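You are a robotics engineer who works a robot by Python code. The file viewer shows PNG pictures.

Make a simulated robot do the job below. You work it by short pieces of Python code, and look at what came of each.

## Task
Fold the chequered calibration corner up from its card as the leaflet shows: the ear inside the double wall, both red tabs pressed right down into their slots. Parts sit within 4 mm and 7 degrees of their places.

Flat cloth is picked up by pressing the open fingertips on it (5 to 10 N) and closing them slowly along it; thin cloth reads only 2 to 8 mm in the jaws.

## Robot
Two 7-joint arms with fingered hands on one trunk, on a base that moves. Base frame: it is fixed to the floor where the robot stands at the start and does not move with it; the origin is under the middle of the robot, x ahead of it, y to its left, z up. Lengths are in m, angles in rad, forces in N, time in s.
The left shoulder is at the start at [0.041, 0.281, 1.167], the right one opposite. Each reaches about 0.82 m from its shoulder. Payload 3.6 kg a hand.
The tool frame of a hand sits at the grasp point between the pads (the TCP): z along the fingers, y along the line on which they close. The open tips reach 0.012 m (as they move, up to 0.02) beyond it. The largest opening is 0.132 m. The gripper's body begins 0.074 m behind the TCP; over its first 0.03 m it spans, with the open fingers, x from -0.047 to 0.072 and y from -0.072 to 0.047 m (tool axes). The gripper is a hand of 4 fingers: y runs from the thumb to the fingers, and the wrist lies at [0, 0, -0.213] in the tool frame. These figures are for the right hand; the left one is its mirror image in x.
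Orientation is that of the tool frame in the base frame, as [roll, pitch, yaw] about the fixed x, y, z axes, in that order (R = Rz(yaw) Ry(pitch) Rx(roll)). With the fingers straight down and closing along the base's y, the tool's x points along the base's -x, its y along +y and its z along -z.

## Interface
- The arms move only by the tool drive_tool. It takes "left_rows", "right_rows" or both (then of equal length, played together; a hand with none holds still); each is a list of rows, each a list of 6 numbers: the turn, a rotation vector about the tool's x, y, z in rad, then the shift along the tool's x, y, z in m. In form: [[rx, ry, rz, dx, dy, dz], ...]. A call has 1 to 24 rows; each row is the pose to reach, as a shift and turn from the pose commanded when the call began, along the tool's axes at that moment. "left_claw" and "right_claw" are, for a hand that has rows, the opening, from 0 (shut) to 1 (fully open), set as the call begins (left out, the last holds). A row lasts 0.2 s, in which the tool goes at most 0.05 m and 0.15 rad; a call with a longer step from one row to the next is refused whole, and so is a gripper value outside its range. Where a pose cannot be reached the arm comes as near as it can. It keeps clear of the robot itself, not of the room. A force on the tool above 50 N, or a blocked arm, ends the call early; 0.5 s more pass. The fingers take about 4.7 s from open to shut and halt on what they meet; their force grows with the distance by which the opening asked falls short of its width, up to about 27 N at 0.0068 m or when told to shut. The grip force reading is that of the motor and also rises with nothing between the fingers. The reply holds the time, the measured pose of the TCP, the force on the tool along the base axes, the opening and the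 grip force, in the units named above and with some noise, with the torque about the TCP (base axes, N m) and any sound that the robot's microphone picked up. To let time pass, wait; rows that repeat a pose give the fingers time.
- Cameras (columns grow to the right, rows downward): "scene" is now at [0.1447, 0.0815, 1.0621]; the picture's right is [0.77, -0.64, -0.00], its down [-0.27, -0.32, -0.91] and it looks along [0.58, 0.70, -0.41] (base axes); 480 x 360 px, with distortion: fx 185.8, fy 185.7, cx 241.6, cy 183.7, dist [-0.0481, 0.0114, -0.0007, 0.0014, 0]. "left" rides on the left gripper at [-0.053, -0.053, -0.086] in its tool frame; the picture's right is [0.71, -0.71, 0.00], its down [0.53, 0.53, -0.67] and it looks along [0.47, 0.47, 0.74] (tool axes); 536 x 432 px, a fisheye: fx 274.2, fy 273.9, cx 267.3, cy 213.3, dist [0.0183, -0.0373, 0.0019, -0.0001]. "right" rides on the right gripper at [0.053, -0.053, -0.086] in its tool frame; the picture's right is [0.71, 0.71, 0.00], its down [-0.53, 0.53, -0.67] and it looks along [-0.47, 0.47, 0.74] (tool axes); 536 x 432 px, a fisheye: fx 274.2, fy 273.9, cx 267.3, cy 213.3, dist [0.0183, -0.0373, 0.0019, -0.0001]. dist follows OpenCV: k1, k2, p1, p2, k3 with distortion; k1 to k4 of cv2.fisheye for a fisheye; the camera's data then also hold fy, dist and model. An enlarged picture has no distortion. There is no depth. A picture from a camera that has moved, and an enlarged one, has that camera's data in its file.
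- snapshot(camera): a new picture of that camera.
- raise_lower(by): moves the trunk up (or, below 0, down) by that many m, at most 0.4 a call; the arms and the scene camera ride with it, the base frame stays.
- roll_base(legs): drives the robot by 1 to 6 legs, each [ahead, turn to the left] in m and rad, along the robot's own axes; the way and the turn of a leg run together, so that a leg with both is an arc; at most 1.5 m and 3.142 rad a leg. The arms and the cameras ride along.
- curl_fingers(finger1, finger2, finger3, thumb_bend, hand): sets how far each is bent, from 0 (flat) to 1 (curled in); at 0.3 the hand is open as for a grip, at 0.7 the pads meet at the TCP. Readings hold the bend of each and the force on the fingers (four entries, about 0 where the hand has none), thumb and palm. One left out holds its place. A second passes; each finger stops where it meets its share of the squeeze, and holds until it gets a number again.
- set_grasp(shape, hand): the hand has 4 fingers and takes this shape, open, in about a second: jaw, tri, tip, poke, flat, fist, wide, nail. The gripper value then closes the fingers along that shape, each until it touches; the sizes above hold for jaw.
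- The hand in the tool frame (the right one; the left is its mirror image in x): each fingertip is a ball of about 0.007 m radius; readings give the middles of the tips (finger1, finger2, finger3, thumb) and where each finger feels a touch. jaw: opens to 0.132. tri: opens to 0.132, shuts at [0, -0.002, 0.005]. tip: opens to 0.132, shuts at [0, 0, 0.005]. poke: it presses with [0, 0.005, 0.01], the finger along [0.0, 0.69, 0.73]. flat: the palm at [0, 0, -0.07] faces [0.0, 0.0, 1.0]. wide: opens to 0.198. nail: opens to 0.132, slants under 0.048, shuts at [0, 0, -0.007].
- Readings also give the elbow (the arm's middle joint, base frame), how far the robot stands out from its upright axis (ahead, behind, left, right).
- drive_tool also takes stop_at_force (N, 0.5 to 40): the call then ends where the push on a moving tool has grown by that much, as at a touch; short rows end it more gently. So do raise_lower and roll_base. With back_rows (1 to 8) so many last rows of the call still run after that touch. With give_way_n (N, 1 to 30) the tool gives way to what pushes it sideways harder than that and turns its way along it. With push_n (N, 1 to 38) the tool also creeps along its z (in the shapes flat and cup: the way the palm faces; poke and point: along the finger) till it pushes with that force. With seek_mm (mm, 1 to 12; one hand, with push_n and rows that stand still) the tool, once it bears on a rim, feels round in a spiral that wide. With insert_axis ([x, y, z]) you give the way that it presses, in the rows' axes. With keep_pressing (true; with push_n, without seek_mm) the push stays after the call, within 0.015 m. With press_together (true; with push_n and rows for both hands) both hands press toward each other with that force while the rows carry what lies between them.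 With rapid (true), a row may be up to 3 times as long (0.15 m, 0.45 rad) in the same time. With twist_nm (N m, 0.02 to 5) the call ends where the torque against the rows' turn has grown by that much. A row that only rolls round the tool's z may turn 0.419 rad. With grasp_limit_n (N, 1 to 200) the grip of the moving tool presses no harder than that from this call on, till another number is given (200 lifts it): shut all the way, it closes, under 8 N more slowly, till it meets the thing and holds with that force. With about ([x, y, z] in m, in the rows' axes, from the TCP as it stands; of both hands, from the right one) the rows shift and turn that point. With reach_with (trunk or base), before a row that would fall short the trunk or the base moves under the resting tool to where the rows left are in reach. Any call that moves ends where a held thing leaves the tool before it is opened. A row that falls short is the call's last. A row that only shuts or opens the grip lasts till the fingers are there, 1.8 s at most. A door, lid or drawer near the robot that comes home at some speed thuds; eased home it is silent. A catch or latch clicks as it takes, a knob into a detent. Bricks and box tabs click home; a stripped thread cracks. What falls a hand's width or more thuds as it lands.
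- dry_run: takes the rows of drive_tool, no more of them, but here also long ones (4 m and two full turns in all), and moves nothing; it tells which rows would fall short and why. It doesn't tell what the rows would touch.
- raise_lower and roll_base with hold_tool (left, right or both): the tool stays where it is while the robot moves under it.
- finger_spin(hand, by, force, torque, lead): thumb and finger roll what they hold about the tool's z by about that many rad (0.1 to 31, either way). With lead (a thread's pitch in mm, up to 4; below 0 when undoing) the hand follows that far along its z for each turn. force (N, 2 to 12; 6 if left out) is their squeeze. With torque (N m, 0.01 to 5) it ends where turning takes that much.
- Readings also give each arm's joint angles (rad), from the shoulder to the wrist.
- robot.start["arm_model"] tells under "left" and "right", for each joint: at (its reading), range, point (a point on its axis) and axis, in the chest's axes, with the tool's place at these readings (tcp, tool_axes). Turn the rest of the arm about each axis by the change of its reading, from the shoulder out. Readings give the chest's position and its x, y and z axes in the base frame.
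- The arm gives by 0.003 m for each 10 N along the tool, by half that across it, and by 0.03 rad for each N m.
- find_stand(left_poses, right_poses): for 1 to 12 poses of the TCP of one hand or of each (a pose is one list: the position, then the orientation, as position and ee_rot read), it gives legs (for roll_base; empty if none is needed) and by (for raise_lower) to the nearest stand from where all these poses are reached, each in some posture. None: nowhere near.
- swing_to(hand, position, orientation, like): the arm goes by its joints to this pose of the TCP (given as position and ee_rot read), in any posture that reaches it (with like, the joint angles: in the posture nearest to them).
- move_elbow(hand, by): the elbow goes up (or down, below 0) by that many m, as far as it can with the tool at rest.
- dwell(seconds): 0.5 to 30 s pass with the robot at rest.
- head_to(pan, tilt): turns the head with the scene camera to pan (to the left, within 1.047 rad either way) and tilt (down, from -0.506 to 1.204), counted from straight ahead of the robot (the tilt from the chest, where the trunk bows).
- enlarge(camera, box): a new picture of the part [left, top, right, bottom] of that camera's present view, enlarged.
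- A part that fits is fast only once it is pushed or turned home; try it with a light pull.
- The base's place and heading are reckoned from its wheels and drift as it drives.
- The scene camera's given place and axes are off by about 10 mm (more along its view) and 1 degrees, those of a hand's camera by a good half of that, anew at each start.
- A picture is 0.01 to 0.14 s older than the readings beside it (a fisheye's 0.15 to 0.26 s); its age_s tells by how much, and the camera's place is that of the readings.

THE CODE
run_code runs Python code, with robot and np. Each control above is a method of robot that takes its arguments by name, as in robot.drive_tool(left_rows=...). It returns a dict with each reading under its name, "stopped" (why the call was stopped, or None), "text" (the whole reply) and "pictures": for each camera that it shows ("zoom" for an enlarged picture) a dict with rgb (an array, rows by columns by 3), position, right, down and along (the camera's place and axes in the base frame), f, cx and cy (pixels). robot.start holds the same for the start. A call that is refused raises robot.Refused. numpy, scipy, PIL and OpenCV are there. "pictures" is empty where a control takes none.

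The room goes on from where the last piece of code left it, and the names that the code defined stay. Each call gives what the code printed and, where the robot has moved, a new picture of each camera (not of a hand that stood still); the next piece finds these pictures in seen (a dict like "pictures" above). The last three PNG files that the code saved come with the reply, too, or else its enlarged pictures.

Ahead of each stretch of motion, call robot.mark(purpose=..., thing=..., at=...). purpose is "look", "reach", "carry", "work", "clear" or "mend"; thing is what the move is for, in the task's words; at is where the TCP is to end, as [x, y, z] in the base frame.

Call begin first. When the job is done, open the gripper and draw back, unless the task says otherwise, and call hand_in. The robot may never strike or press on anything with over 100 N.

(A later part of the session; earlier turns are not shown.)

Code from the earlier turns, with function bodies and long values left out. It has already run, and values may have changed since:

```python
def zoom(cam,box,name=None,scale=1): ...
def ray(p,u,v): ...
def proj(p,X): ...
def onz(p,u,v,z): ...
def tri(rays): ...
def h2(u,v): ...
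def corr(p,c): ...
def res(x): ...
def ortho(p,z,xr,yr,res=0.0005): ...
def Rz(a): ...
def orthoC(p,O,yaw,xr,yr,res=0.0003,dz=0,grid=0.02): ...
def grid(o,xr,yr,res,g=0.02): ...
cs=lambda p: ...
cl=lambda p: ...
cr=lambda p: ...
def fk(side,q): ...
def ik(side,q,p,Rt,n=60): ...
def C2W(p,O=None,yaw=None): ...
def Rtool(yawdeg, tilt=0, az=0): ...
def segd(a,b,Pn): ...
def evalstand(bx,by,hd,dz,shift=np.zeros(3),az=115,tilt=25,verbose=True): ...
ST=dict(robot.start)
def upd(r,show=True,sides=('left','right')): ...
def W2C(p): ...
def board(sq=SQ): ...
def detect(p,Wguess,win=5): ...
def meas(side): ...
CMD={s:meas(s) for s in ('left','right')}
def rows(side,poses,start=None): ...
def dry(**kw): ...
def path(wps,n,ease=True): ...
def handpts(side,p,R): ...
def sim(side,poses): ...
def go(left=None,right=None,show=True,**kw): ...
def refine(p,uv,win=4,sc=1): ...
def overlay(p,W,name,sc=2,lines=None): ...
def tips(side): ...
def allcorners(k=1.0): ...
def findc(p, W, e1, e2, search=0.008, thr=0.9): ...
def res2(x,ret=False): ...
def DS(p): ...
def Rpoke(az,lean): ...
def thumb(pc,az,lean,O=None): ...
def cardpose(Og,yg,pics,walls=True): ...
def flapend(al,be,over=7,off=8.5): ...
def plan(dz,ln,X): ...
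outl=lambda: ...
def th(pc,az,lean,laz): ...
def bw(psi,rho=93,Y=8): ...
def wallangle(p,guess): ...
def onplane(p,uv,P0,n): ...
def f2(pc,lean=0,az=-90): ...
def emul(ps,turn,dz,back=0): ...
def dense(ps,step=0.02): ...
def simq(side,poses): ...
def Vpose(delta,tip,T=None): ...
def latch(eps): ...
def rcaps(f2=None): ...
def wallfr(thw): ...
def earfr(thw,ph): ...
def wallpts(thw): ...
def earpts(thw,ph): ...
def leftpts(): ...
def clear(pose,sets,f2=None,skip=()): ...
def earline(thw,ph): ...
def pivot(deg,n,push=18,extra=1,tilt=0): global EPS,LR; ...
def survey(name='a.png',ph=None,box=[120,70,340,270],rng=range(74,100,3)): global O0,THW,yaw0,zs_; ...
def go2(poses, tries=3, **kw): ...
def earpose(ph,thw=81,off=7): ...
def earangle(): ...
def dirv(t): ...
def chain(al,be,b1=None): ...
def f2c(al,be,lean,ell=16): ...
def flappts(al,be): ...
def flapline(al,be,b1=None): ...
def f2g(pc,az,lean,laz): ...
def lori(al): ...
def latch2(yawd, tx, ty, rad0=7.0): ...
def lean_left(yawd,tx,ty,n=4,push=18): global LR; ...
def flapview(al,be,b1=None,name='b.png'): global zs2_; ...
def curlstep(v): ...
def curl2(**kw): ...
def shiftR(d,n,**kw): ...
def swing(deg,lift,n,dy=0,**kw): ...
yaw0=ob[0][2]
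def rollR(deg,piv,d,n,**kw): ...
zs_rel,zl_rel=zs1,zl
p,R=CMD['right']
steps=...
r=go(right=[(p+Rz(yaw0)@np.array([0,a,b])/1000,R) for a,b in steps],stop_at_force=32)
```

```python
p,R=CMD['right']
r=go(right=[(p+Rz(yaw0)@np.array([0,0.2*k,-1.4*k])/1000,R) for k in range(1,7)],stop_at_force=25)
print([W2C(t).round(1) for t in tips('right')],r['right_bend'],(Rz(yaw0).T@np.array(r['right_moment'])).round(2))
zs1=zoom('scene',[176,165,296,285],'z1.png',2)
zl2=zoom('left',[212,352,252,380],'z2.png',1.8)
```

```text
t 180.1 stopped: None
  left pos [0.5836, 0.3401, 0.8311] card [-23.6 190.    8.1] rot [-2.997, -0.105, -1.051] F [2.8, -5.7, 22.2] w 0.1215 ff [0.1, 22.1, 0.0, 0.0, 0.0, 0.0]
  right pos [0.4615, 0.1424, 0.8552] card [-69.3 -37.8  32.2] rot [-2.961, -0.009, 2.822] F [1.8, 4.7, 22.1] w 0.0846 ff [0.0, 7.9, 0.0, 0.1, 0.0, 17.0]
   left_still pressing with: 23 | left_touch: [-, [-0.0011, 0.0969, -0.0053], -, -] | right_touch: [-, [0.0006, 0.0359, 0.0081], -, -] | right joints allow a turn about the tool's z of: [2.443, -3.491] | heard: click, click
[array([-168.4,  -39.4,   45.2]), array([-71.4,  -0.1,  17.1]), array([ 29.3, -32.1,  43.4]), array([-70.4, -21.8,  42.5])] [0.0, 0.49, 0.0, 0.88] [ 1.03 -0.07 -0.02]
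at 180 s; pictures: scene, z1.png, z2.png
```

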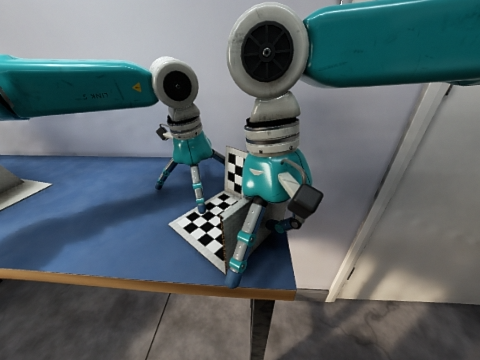

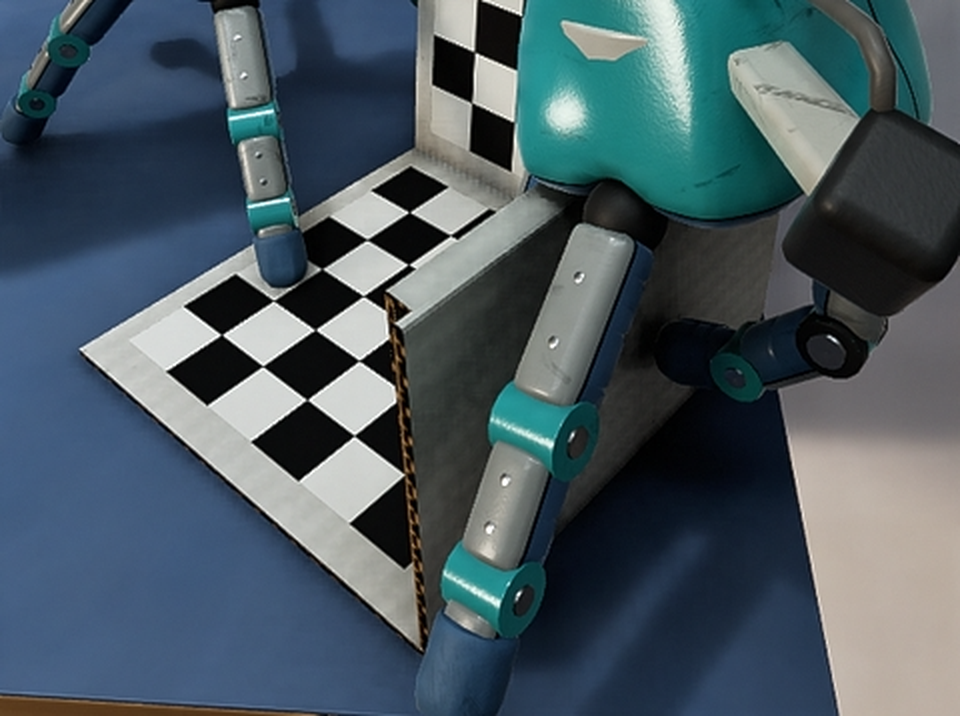

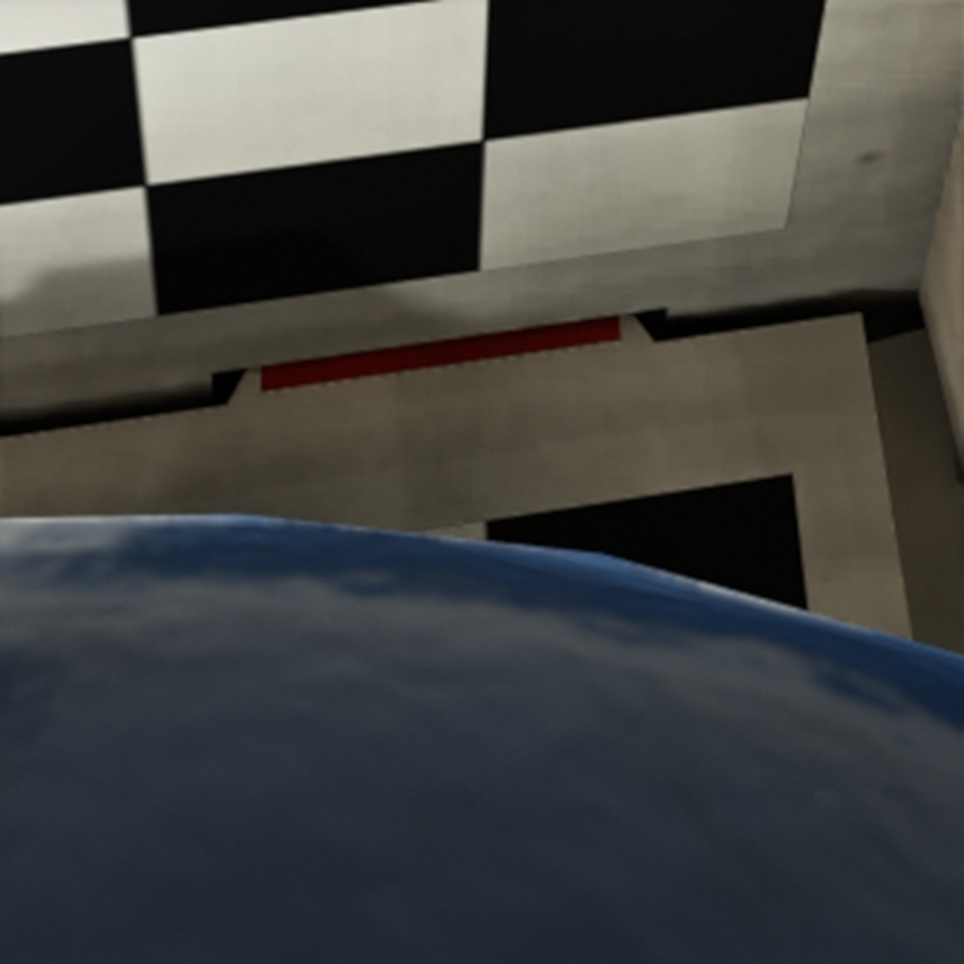

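```python
zs2=zoom('scene',[210,198,242,230],'z1.png',2)
zl3=zl2
```

```text
at 180 s; pictures: z1.png
```

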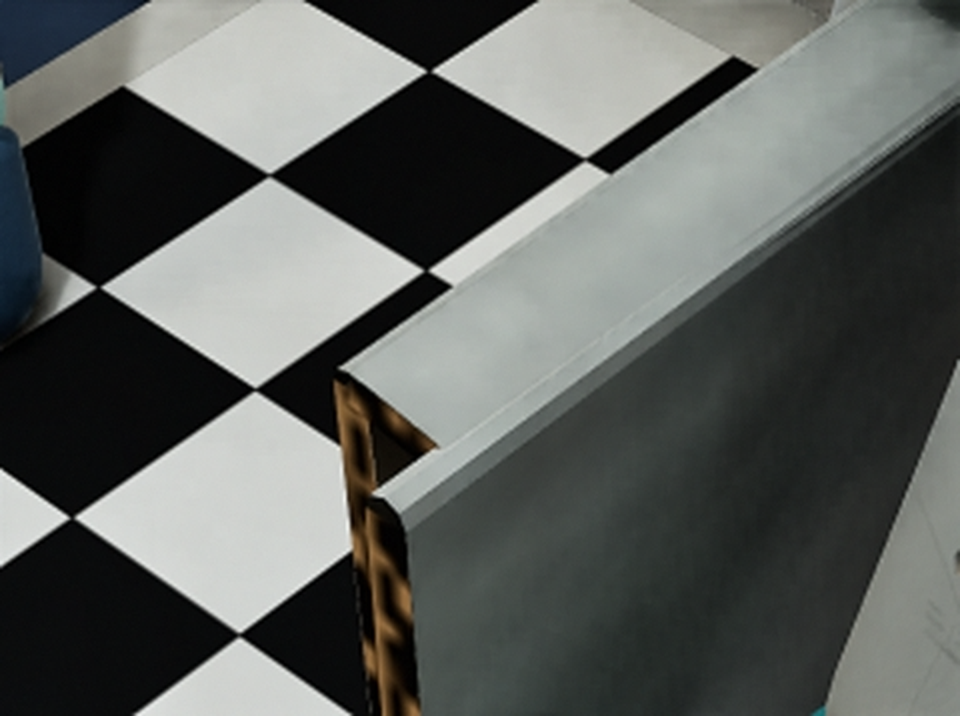

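```python
p,R=CMD['right']
r=go(right=[(p+Rz(yaw0)@np.array([0,-0.2*k,-1.5*k])/1000,R) for k in range(1,6)],stop_at_force=16)
print([W2C(t).round(1) for t in tips('right')],r['right_bend'],(Rz(yaw0).T@np.array(r['right_moment'])).round(2))
zs2=zoom('scene',[210,198,242,230],'z1.png',2)
zl2=zoom('left',[212,352,252,380],'z2.png',1.8)
```

```text
t 181.6 stopped: None
  left pos [0.5827, 0.3409, 0.8303] card [-24.7 190.4   7.3] rot [-2.997, -0.104, -1.049] F [3.1, -4.7, 23.2] w 0.1215 ff [0.0, 23.6, 0.0, 0.0, 0.0, 0.1]
  right pos [0.4609, 0.1432, 0.8544] card [-70.1 -37.3  31.4] rot [-2.976, -0.005, 2.819] F [4.3, 4.9, 33.2] w 0.0846 ff [0.1, 7.9, 0.0, 0.1, 0.0, 27.8]
   left_still pressing with: 23 | left_touch: [-, [-0.0013, 0.0968, -0.0052], -, -] | right_touch: [-, [0.0001, 0.0353, 0.0084], -, -] | right joints allow a turn about the tool's z of: [2.443, -3.491]
[array([-169.3,  -38.7,   44.1]), array([-71.7,   0.3,  18.3]), array([ 28.4, -32.1,  43. ]), array([-71.2, -21.4,  41.9])] [0.0, 0.5, 0.0, 0.88] [ 1.2   0.08 -0.09]
at 182 s; pictures: scene, z1.png, z2.png
```

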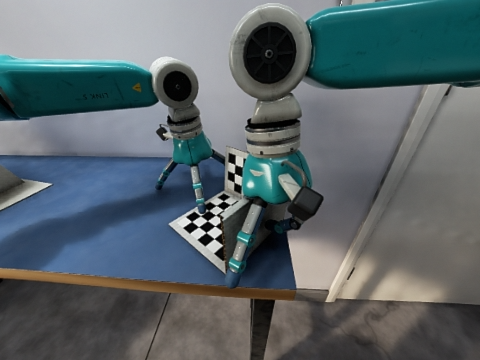

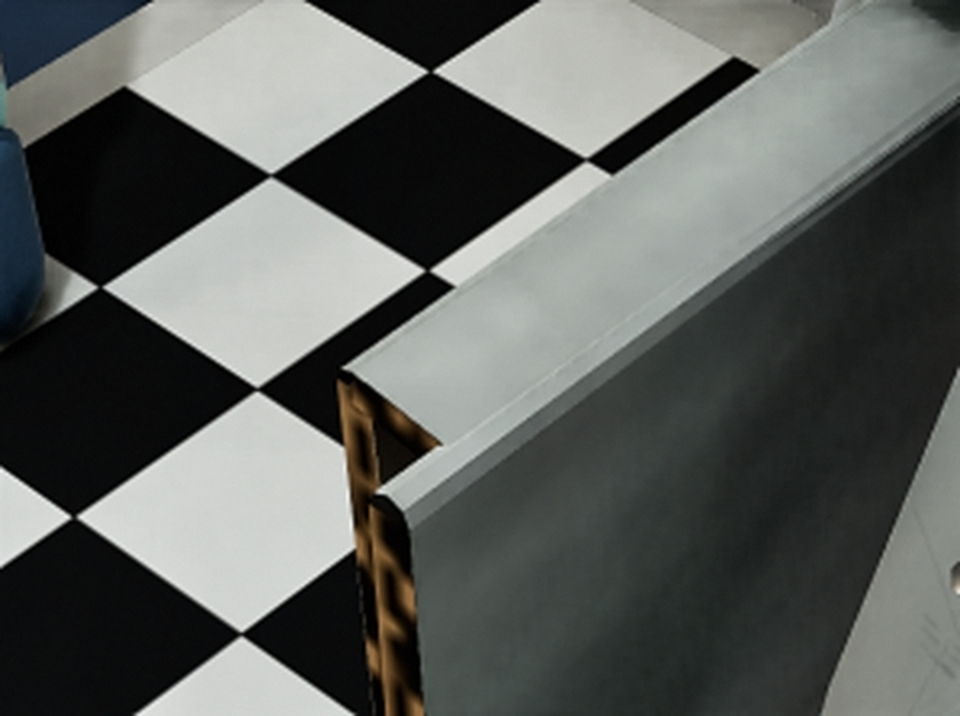

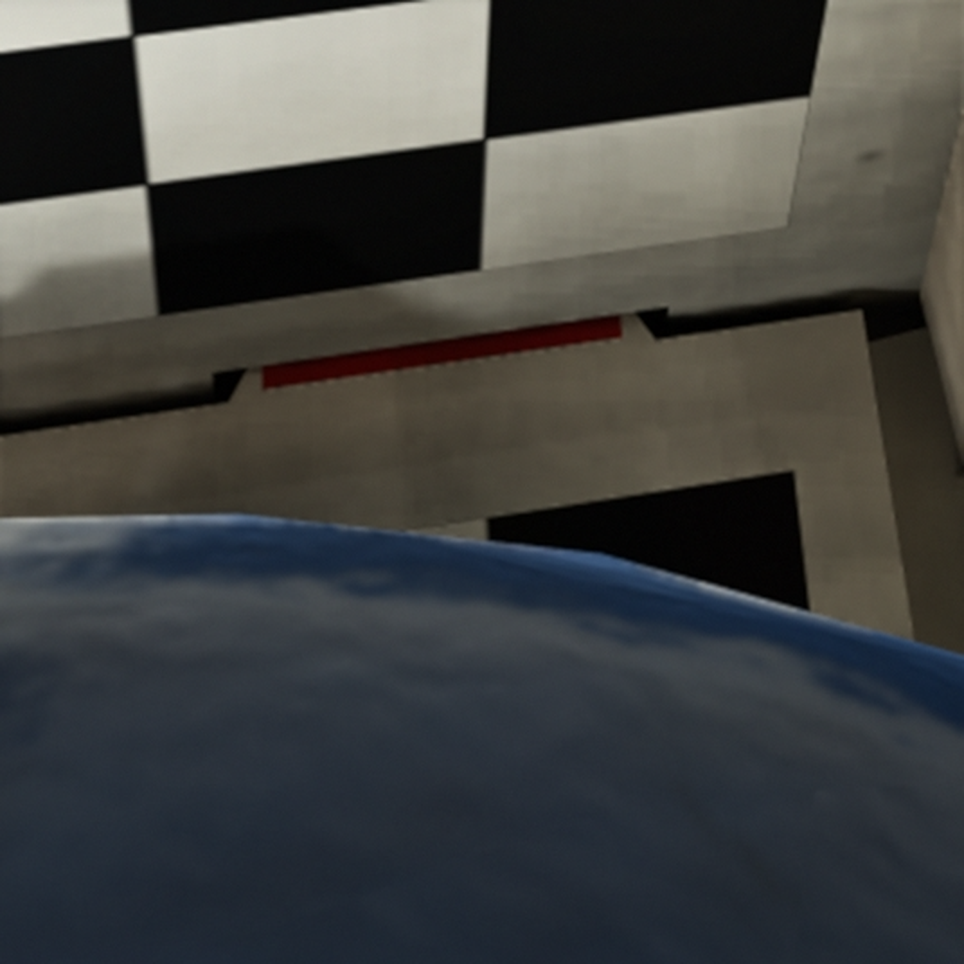

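```python
zs_=zoom('scene',[160,135,300,280],'z1.png',2)
zl_=zoom('left',[170,270,370,410],'z2.png',1.8)
ob=cardpose(np.array([0.5318,0.1436,0.823]),np.radians(-21.17),[cs(zs_),cl(zl_)],walls=False)
```

```text
10 [0.5319 0.1436] -21.15 0.09
11 [0.5334 0.1465] -21.29 0.37
at 182 s; pictures: z1.png, z2.png
```

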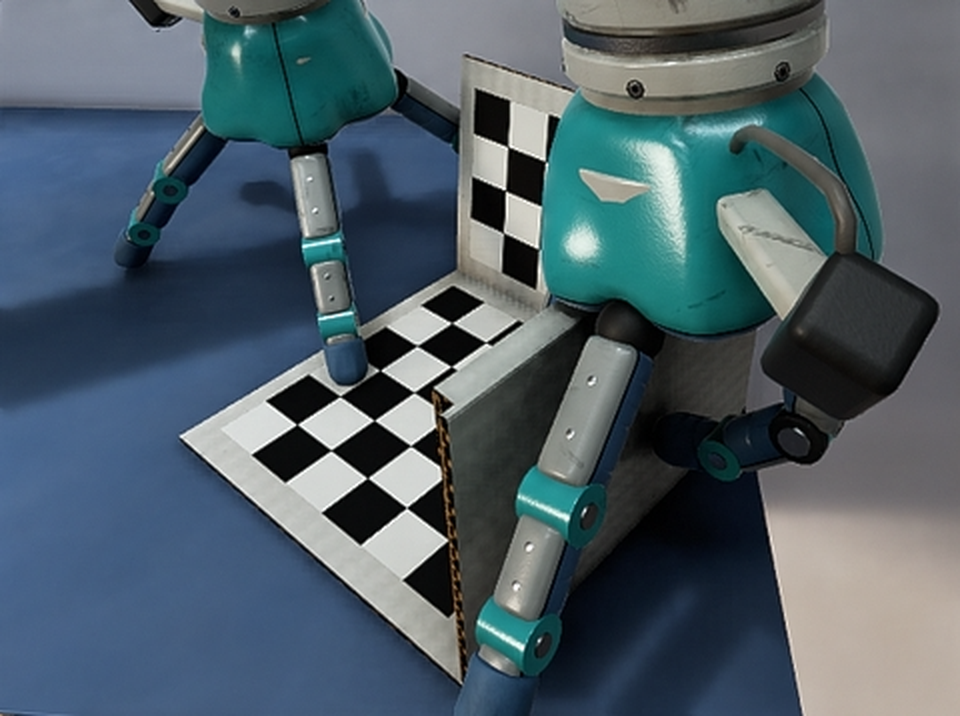

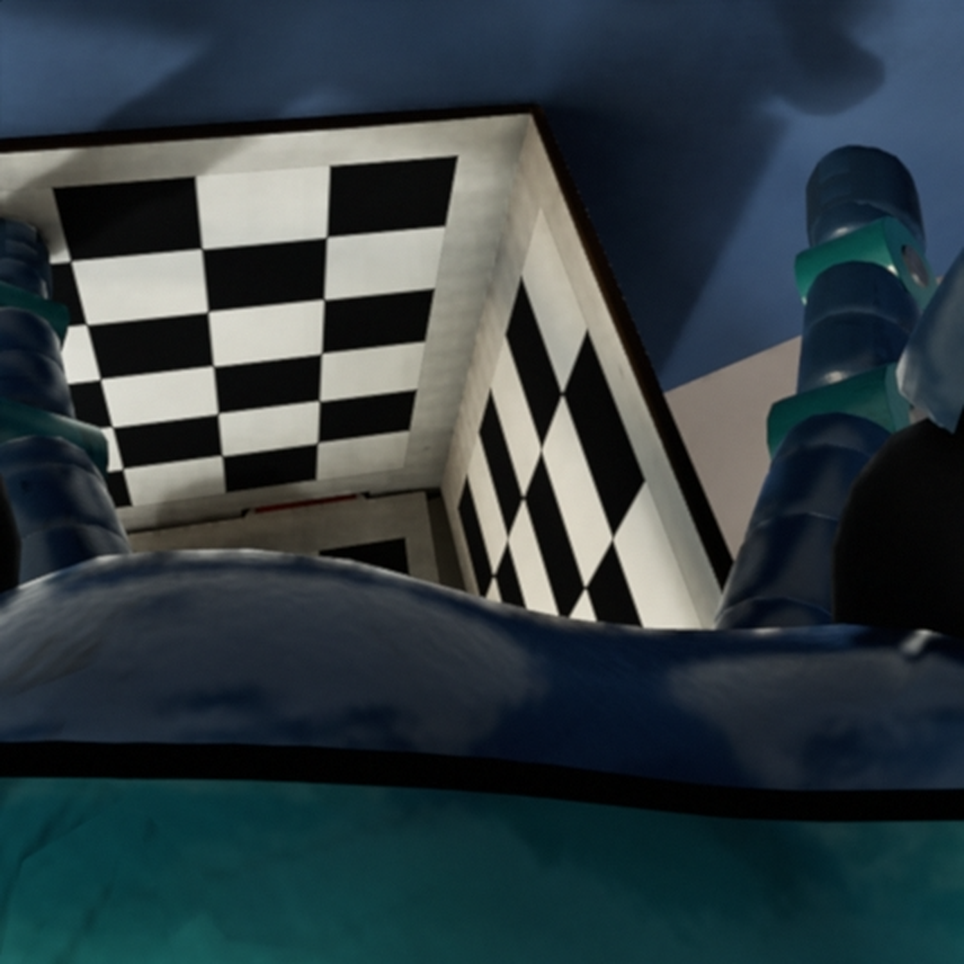

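```python
O0=np.array([0.5334,0.1465,0.823]);yaw0=np.radians(-21.29)
print('left',wallangle(cl(zl_),range(80,94,2)))
O0=np.array([0.5319,0.1436,0.823]);yaw0=np.radians(-21.15)
print('scene',wallangle(cs(zs_),range(80,94,2)))
O0=np.array([0.5327,0.1451,0.823]);yaw0=np.radians(-21.2)
print([W2C(t).round(1) for t in tips('left')],W2C(meas('left')[0]).round(1))
print([W2C(t).round(1) for t in tips('right')],W2C(meas('right')[0]).round(1),W2C(CMD['right'][0]).round(1))
for thw in (86,87,88,90):print(thw,[W2C(q).round(1) for q in earline(thw,90)])
for a in [(0,0,0),(3,0,0),(5,0,0),(7,0,0),(9,0,0),(0,5,0),(0,8,0),(3,4,0),(4,4,2),(5,5,3)]:print(a,latch2(*a))
```

```text
left (np.float64(85.0), 5, np.float64(4.29))
scene (np.float64(84.3), 3, np.float64(0.77))
[array([-100.6,  260.4,    6.5]), array([-84.1, 125.9,   3.7]), array([ 40.4, 147.5,  18.7]), array([ 32.7, 275. ,  32.4])] [-24.2 200.6   7.3]
[array([-165.4,  -30.6,   44.1]), array([-68.4,   9.9,  18.3]), array([ 32.2, -21. ,  43. ]), array([-67.6, -11.8,  41.9])] [-66.3 -27.7  31.4] [-65.2 -33.4  14.6]
86 [array([-2.5,  2. ,  2. ]), array([ 4.3,  2. , 99.3]), array([-38.7,   2. ,  99.8]), array([-65.1,   2. ,  88.1]), array([-70.5,   2. ,  10.8]), array([-66.3,   2. ,   6.5]), array([-2.5,  2. ,  2. ])]
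87 [array([-2.5,  2. ,  2. ]), array([ 2.6,  2. , 99.4]), array([-40.5,   2. ,  99.1]), array([-66.7,   2. ,  87. ]), array([-70.7,   2. ,   9.6]), array([-66.4,   2. ,   5.3]), array([-2.5,  2. ,  2. ])]
88 [array([-2.6,  2. ,  2. ]), array([ 0.8,  2. , 99.4]), array([-42.2,   2. ,  98.4]), array([-68.2,   2. ,  85.8]), array([-70.9,   2. ,   8.4]), array([-66.5,   2. ,   4.2]), array([-2.6,  2. ,  2. ])]
90 [array([-2.7,  2. ,  2. ]), array([-2.7,  2. , 99.5]), array([-45.7,   2. ,  97. ]), array([-71.2,   2. ,  83.5]), array([-71.2,   2. ,   6. ]), array([-66.7,   2. ,   2. ]), array([-2.7,  2. ,  2. ])]
(0, 0, 0) (np.float64(50.25), 'body 92.6', 'tips z', [np.float64(6.5), np.float64(3.7), np.float64(18.7), np.float64(32.4)], 'wrist', array([-60., 190., 217.]))
(3, 0, 0) (np.float64(72.25), 'body 72.2', 'tips z', [np.float64(6.5), np.float64(3.7), np.float64(18.7), np.float64(32.4)], 'wrist', array([-57., 189., 217.]))
(5, 0, 0) (np.float64(77.75), 'body 64.5', 'tips z', [np.float64(6.5), np.float64(3.7), np.float64(18.7), np.float64(32.4)], 'wrist', array([-55., 188., 217.]))
(7, 0, 0) (np.float64(81.75), 'body 58.1', 'tips z', [np.float64(6.5), np.float64(3.7), np.float64(18.7), np.float64(32.4)], 'wrist', array([-53., 187., 217.]))
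(9, 0, 0) (np.float64(84.75), 'body 52.6', 'tips z', [np.float64(6.5), np.float64(3.7), np.float64(18.7), np.float64(32.4)], 'wrist', array([-51., 186., 217.]))
(0, 5, 0) (np.float64(50.25), 'body 99.1', 'tips z', [np.float64(5.1), np.float64(3.7), np.float64(29.5), np.float64(42.5)], 'wrist', array([-79., 190., 218.]))
(0, 8, 0) (np.float64(50.25), 'body 103.0', 'tips z', [np.float64(4.2), np.float64(3.7), np.float64(35.9), np.float64(48.4)], 'wrist', array([-90., 190., 218.]))
(3, 4, 0) (np.float64(77.25), 'body 72.3', 'tips z', [np.float64(5.6), np.float64(3.7), np.float64(27.3), np.float64(40.8)], 'wrist', array([-72., 190., 218.]))
(4, 4, 2) (np.float64(83.25), 'body 63.6', 'tips z', [np.float64(10.4), np.float64(3.7), np.float64(27.9), np.float64(45.9)], 'wrist', array([-71., 182., 220.]))
(5, 5, 3) (np.float64(87.75), 'body 57.7', 'tips z', [np.float64(12.6), np.float64(3.7), np.float64(30.3), np.float64(50.5)], 'wrist', array([-74., 178., 221.]))
at 182 s; pictures: none, as the robot has not moved
```

```python
Onow,ynow=O0.copy(),yaw0
ob=cardpose(np.array([0.5365,0.153,0.823]),np.radians(-20.6),[cs(zs_rel),cl(zl_rel)],walls=False)
STs=dict(ST)
o=np.mean(ob,0);O0=np.array([o[0],o[1],.823]);yaw0=o[2]
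ST['left_position']=[0.5820,0.3430,0.8330];ST['left_ee_rot']=[-3.021,-0.13,-1.05]
print(latch2(0,0,0)); p,R=meas('left');print('touch',W2C(p+R@np.array([0.0598,0.007,-0.0501])))
O0=np.array([ob[-1][0],ob[-1][1],.823]);yaw0=ob[-1][2];print(wallangle(cl(zl_rel),range(80,94,1)))
ST.update(STs);O0,yaw0=Onow,ynow
for a in [(5,5,3),(6,5,3),(7,5,3),(7,4,2),(8,4,2),(9,4,2)]:print(a,latch2(*a)[:2])
print(ST['left_joint angles'],[j['range'] for j in robot.start['arm_model']['left']['joints']] if 'joints' in robot.start['arm_model']['left'] else robot.start['arm_model']['left'].keys())
```

```text
9 [0.5396 0.1539] -20.23 0.12
11 [0.5411 0.1564] -20.1 0.22
(np.float64(83.25), 'body 63.4', 'tips z', [np.float64(6.7), np.float64(8.7), np.float64(23.6), np.float64(32.8)], 'wrist', array([-63., 189., 220.]))
touch [  6.57803782 146.72360207  66.23359397]
(np.float64(84.4), 8, np.float64(5.04))
(5, 5, 3) (np.float64(87.75), 'body 57.7')
(6, 5, 3) (np.float64(89.25), 'body 54.8')
(7, 5, 3) (np.float64(90.75), 'body 51.9')
(7, 4, 2) (np.float64(88.5), 'body 54.1')
(8, 4, 2) (np.float64(89.75), 'body 51.5')
(9, 4, 2) (np.float64(91.0), 'body 49.0')
[1.077, 0.586, -1.079, 1.461, -2.058, 1.41, 1.279] dict_keys(['at', 'range', 'point', 'axis', 'slides', 'tcp', 'tool_axes'])
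at 182 s; pictures: none, as the robot has not moved
```

```python
robot.mark(purpose='work',thing='back wall, pushed upright so the ear goes fully into the double wall',at=[float(v) for v in C2W([-17,194,16])])
Ppress=CMD['right']
r=shiftR([0,2,15],3)
LR=meas('left')[1]
r=lean_left(5.5,5,3,n=6,push=20)
zs_=zoom('scene',[160,135,300,280],'z1.png',2)
zl_=zoom('left',[170,290,340,410],'z2.png',1.8)
ob=cardpose(O0,yaw0,[cs(zs_),cl(zl_)],walls=False)
```

```text
t 182.6 stopped: None
  left pos [0.583, 0.3409, 0.8298] card [-23.9 200.7   6.8] rot [-3.001, -0.104, -1.05] F [1.4, -5.6, 23.0] w 0.1215 ff [0.0, 22.9, 0.1, 0.0, 0.0, 0.0]
  right pos [0.4606, 0.1411, 0.8571] card [-65.8 -29.8  34.1] rot [-2.946, -0.007, 2.822] F [2.1, 7.8, 5.7] w 0.0846 ff [0.0, 9.5, 0.0, 0.1, 0.1, 3.8]
   left_still pressing with: 23 | left_touch: [-, [-0.0008, 0.0966, -0.0069], -, -] | right_touch: [-, [0.0003, 0.0374, 0.0094], -, -] | right joints allow a turn about the tool's z of: [2.443, -3.491]
t 184.2 stopped: None
  left pos [0.5866, 0.3338, 0.838] card [-18.  195.4  15. ] rot [-2.915, -0.134, -1.148] F [4.3, -6.8, 23.0] w 0.1215 ff [0.0, 24.2, 3.4, 0.0, 0.1, 0.0]
  right pos [0.4605, 0.141, 0.8571] card [-65.8 -29.9  34.1] rot [-2.945, -0.007, 2.822] F [1.5, 7.8, 6.6] w 0.0846 ff [0.0, 9.3, 0.0, 0.0, 0.0, 3.8]
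   left_still pressing with: 20 | left_touch: [-, [-0.0017, 0.0999, -0.0062], [0.0581, 0.0072, -0.0516], -] | right_touch: [-, [-0.0004, 0.0382, 0.009], -, -] | left joints allow a turn about the tool's z of: [4.538, -2.269]
[array([-88.6, 261.9,  11.1]), array([-85.5, 125.3,   2.8]), array([ 41.2, 135.9,  27.4]), array([ 43.1, 263.4,  47.6])]
10 [0.5318 0.1436] -21.18 0.11
14 [0.5314 0.1449] -21.62 0.14
at 184 s; pictures: scene, left, z1.png, z2.png
```

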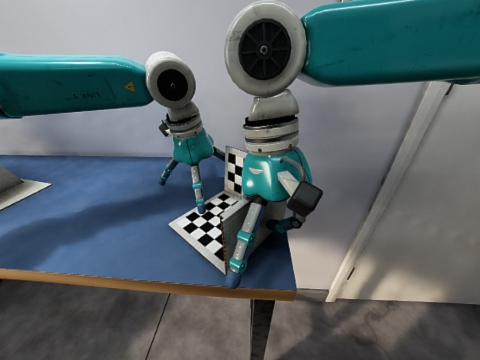

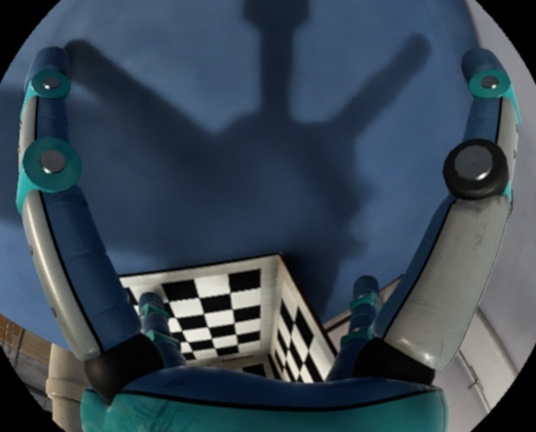

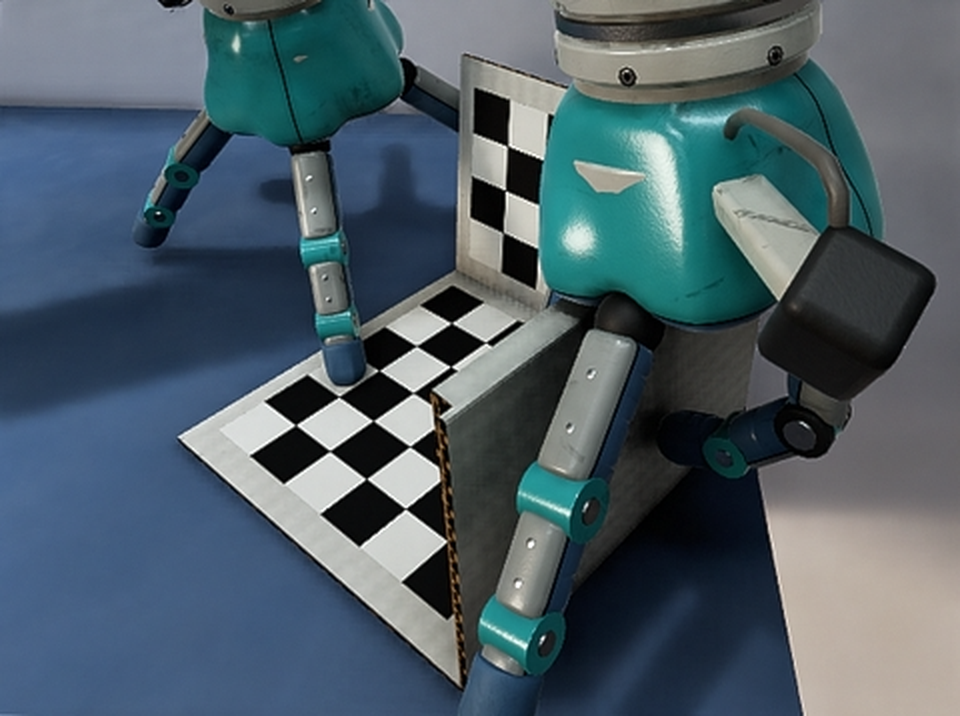

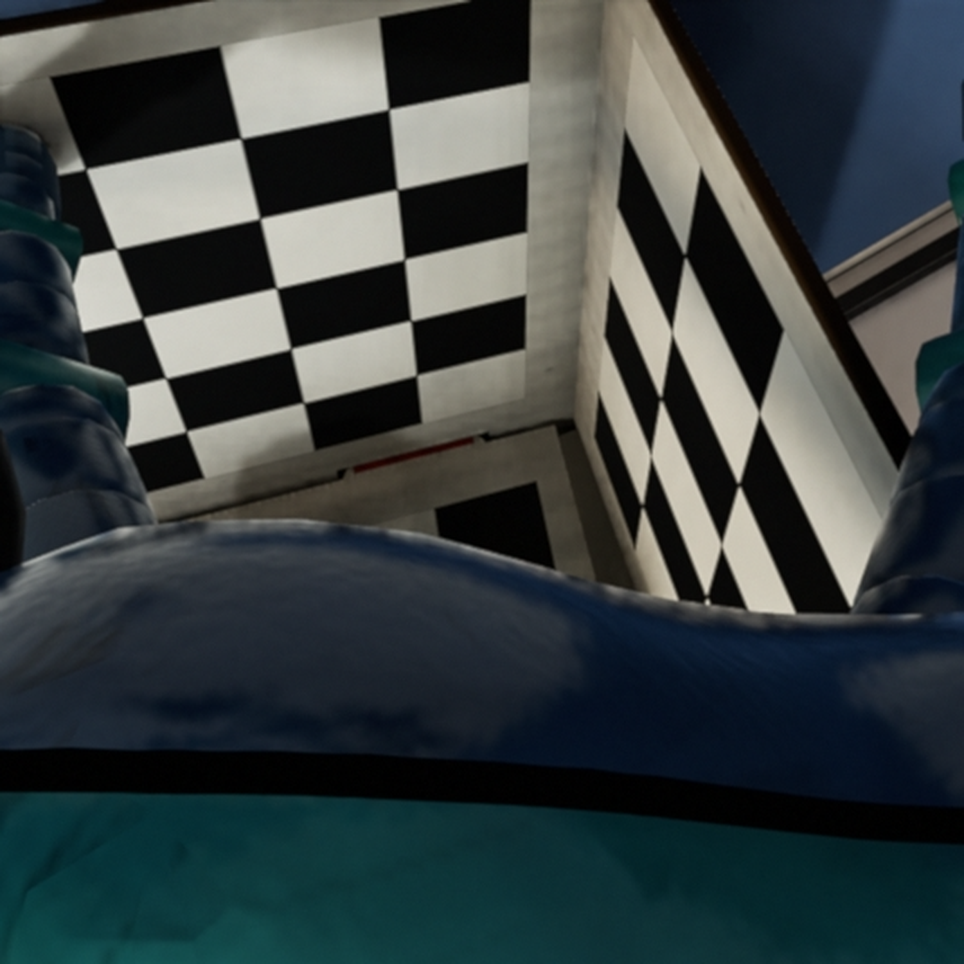

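```python
r=curl2(finger2=0.42)
print(r['right_force'],r['left_force'],r['left_bend'],r.get('left_touch'))
zs_=zoom('scene',[160,135,300,280],'z1.png',2)
zl_=zoom('left',[170,290,340,410],'z2.png',1.8)
zl2=zoom('left',[215,340,285,385],'z3.png',1.8)
O0=np.array([0.5314,0.1449,0.823]);yaw0=np.radians(-21.62);print('left',wallangle(cl(zl_),range(80,94,1)))
O0=np.array([0.5318,0.1436,0.823]);yaw0=np.radians(-21.18);print('scene',wallangle(cs(zs_),range(80,94,1)))
O0=np.array([0.5318,0.1445,0.823]);yaw0=np.radians(-21.3)
```

```text
185.3 None [0.0, 0.42, 0.0, 0.89] [-67.4  18.3  16.7] [-66.  -15.4  44.1] [0.0, 0.0, 0.1, 0.0, 0.0, 8.8] 4.2 [24.2, 3.4] ['right_mean force: [0.96, 4.42, 8.01]']
[1.0, 4.0, 8.7] [4.0, -5.3, 23.2] [0.05, 0.05, 0.18, 0.0] [None, [-0.0029, 0.0999, -0.0067], [0.0584, 0.0071, -0.052], None]
left (np.float64(84.0), 8, np.float64(2.23))
scene (np.float64(84.3), 3, np.float64(0.74))
at 185 s; pictures: scene, z1.png, z2.png, z3.png
```

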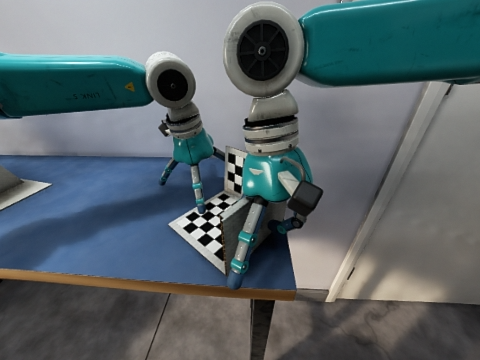

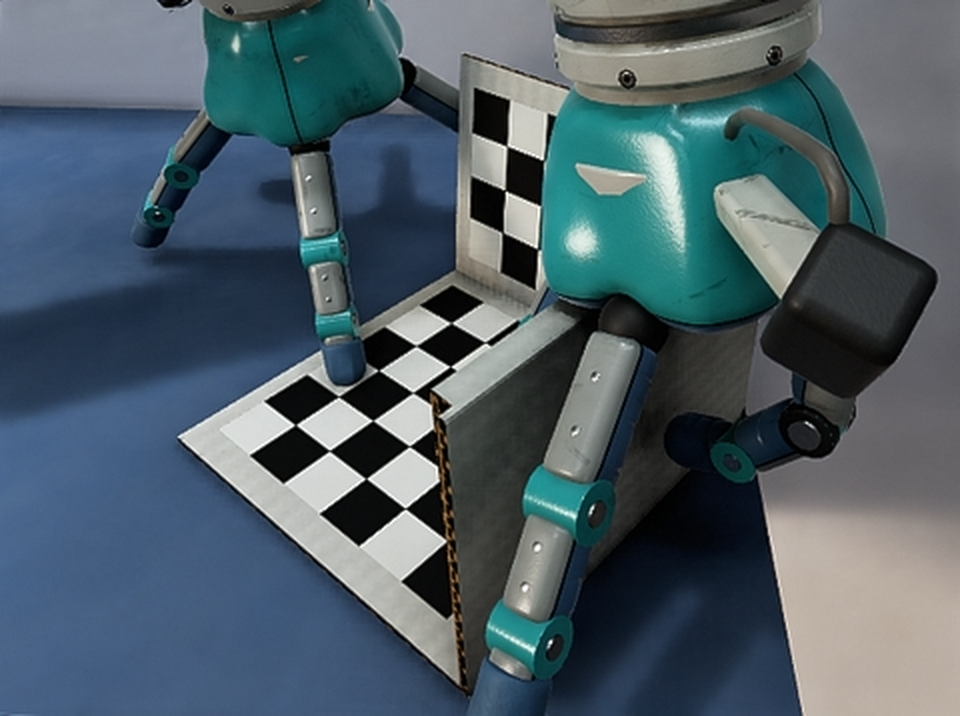

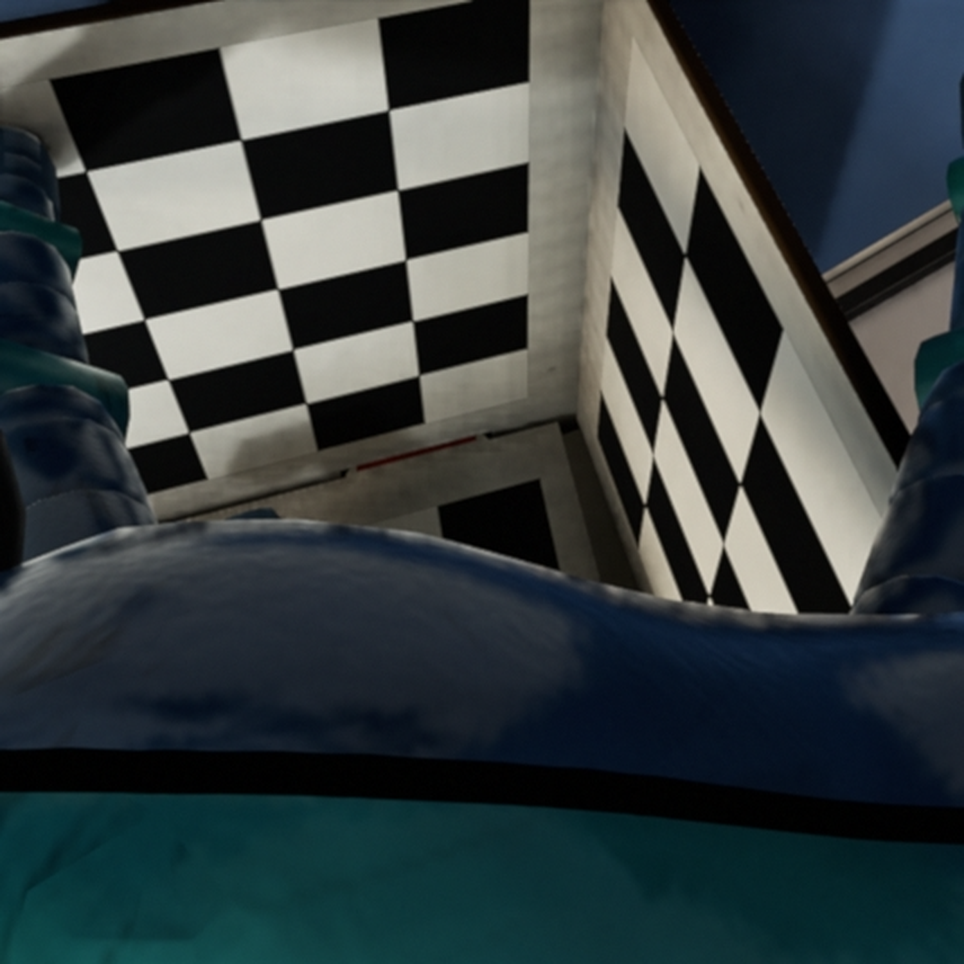

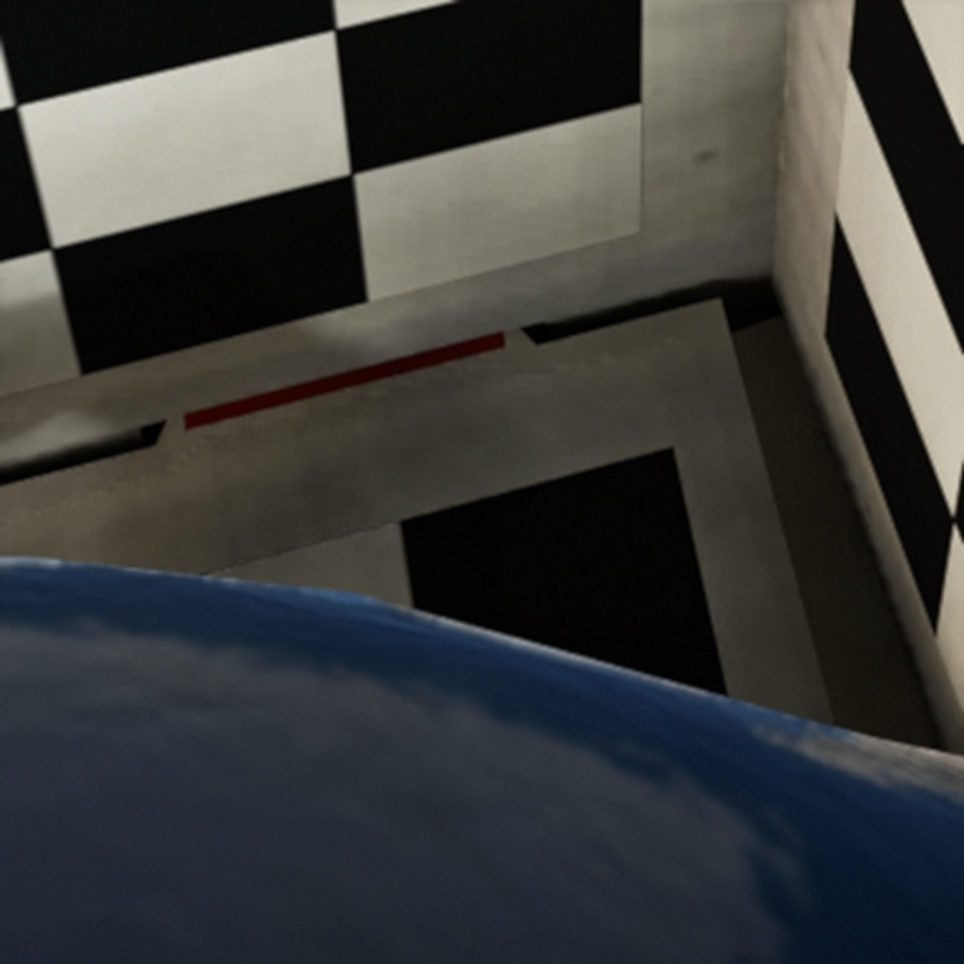

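```python
r=shiftR([0,1.5,6],2)
print(r['left_finger forces'],r.get('left_touch'),(Rz(yaw0).T@np.array(r['left_force'])).round(1))
def check(tag=''):
    global zs_,zl_,zl2,O0,yaw0
    zs_=zoom('scene',[160,135,300,280],'z1.png',2)
    zl_=zoom('left',[170,290,340,410])
    zl2=zoom('left',[215,340,285,385],'z2.png',1.8)
    Os,ys=O0.copy(),yaw0;out=[]
    for nm,p in (('scene',cs(zs_)),('left',cl(zl_))):
        ob=cardpose(Os,ys,[p],walls=False)
        if ob:
            O0=np.array([ob[0][0],ob[0][1],.823]);yaw0=ob[0][2];print(nm,wallangle(p,range(80,95,1)));out.append(ob[0])
    if out:o=np.mean(out,0);O0=np.array([o[0],o[1],.823]);yaw0=o[2]
    else:O0,yaw0=Os,ys
check()
```

```text
t 186.0 stopped: None
  left pos [0.5866, 0.334, 0.838] card [-17.8 196.5  15. ] rot [-2.915, -0.134, -1.148] F [2.8, -5.4, 23.4] w 0.1215 ff [0.1, 24.2, 3.7, 0.0, 0.1, 0.0]
  right pos [0.4599, 0.1373, 0.8609] card [-64.4 -32.8  37.9] rot [-2.922, -0.006, 2.821] F [0.6, 0.1, -0.7] w 0.0847 ff [0.0, 0.0, 0.1, 0.0, 0.0, 0.1]
   left_still pressing with: 20 | left_touch: [-, [-0.0016, 0.0998, -0.007], [0.059, 0.0066, -0.0528], -] | right joints allow a turn about the tool's z of: [2.443, -3.491]
[0.1, 24.2, 3.7, 0.0, 0.1, 0.0] [None, [-0.0016, 0.0998, -0.007], [0.059, 0.0066, -0.0528], None] [ 4.6 -4.  23.4]
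10 [0.5318 0.1439] -21.19 0.13
scene (np.float64(84.2), 3, np.float64(0.74))
14 [0.5321 0.1448] -21.2 0.16
left (np.float64(84.1), 8, np.float64(2.09))
at 186 s; pictures: scene, z1.png, z2.png
```

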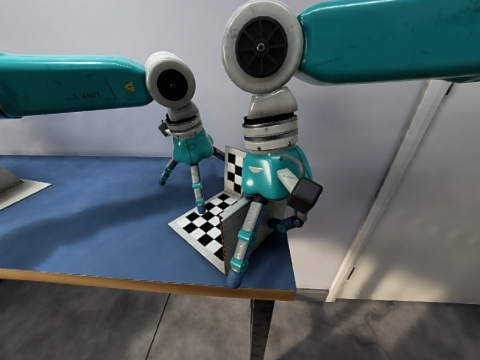

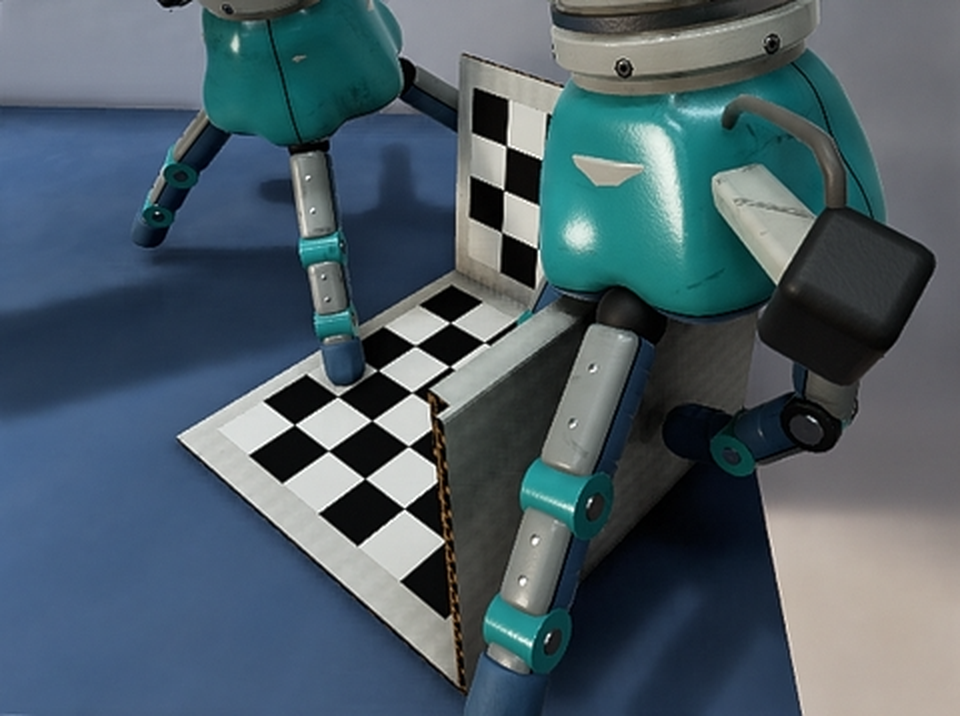

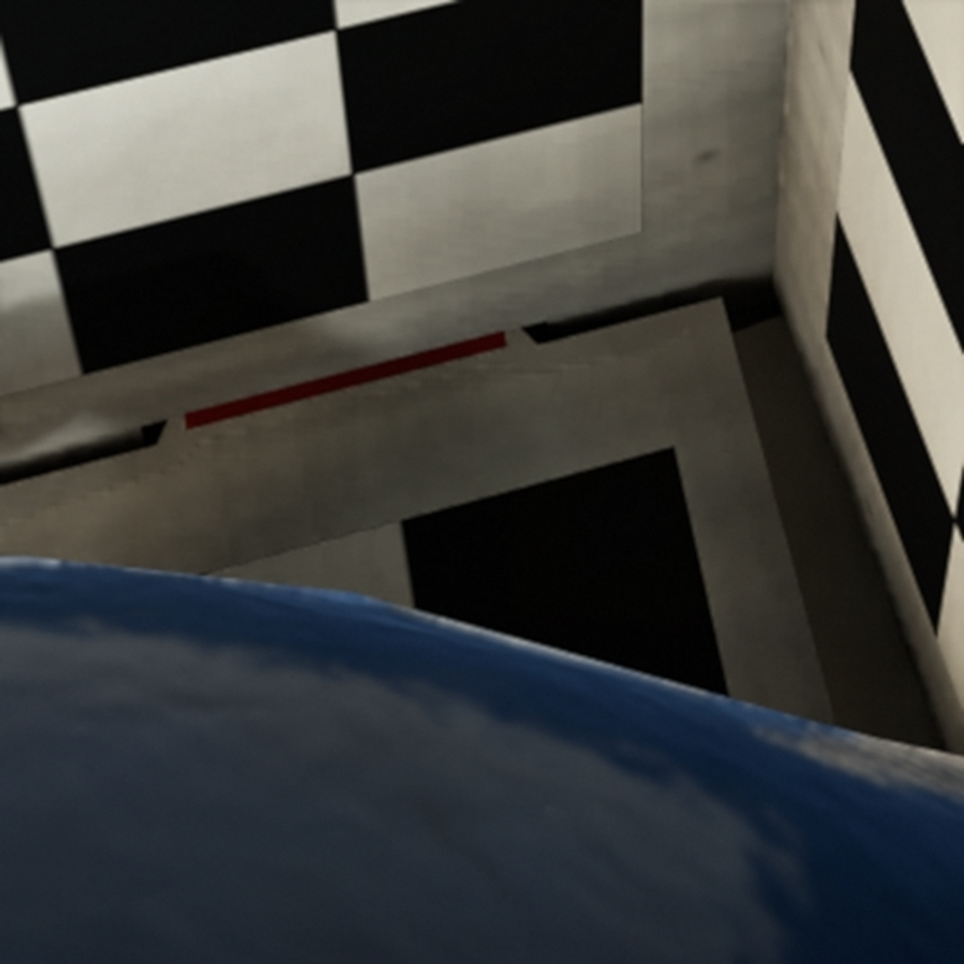

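```python
print([ (a,latch2(*a)) for a in [(0,0,0),(0,6,0),(0,8,0)]])
robot.mark(purpose='work',thing='back wall, pushed upright so the ear goes fully into the double wall',at=[float(v) for v in C2W([-20,196,23])])
r=shiftR([0,2,-6],2)
LR=meas('left')[1]
r=lean_left(0,7,0,n=5,push=22)
print((Rz(yaw0).T@np.array(r['left_force'])).round(1),latch2(0,0,0))
check()
```

```text
[((0, 0, 0), (np.float64(83.25), 'body 62.9', 'tips z', [np.float64(11.1), np.float64(2.8), np.float64(27.4), np.float64(47.6)], 'wrist', array([-71., 182., 221.]))), ((0, 6, 0), (np.float64(89.25), 'body 63.0', 'tips z', [np.float64(10.8), np.float64(2.8), np.float64(40.5), np.float64(60.8)], 'wrist', array([-94., 182., 221.]))), ((0, 8, 0), (np.float64(91.25), 'body 62.9', 'tips z', [np.float64(10.6), np.float64(2.8), np.float64(44.7), np.float64(65.0)], 'wrist', array([-101.,  182.,  221.])))]
t 186.7 stopped: None
  left pos [0.5865, 0.3341, 0.8382] card [-17.8 196.6  15.2] rot [-2.913, -0.134, -1.146] F [4.6, -5.2, 23.2] w 0.1215 ff [0.0, 24.1, 4.0, 0.1, 0.1, 0.1]
  right pos [0.4614, 0.1423, 0.8566] card [-65.  -27.5  33.6] rot [-2.931, -0.008, 2.823] F [-0.7, -1.6, 7.4] w 0.0847 ff [0.1, 0.0, 0.0, 0.1, 0.0, 7.5]
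   left_still pressing with: 20 | left_touch: [-, [-0.0018, 0.1002, -0.0069], [0.0589, 0.007, -0.0522], -] | right joints allow a turn about the tool's z of: [2.443, -3.491]
t 188.3 stopped: None
  left pos [0.5871, 0.3356, 0.8443] card [-17.7 198.2  21.3] rot [-2.839, -0.221, -1.167] F [4.5, -1.6, 29.1] w 0.1215 ff [0.1, 30.9, 4.5, 0.0, 0.0, 0.0]
  right pos [0.4615, 0.1426, 0.8565] card [-65.1 -27.1  33.5] rot [-2.935, -0.007, 2.822] F [1.1, -1.6, 7.3] w 0.0847 ff [0.1, 0.0, 0.0, 0.0, 0.1, 7.3]
   left_still pressing with: 22 | left_touch: [-, [-0.0025, 0.1021, -0.0092], [0.0608, 0.0075, -0.0496], -] | left joints allow a turn about the tool's z of: [5.411, -2.269]
[array([-87. , 265. ,   8.9]), array([-84.4, 127.2,   3. ]), array([ 38.6, 139.8,  40.2]), array([ 39.6, 266.1,  60.1])]
[ 4.8  0.1 29.1] (np.float64(86.25), 'body 67.3', 'tips z', [np.float64(8.9), np.float64(3.0), np.float64(40.2), np.float64(60.1)], 'wrist', array([-94., 186., 220.]))
10 [0.5316 0.1438] -21.19 0.17
scene (np.float64(88.0), 3, np.float64(0.74))
14 [0.5335 0.1455] -21.18 0.39
left (np.float64(88.4), 12, np.float64(6.03))
at 188 s; pictures: scene, right, left, z1.png, z2.png
```

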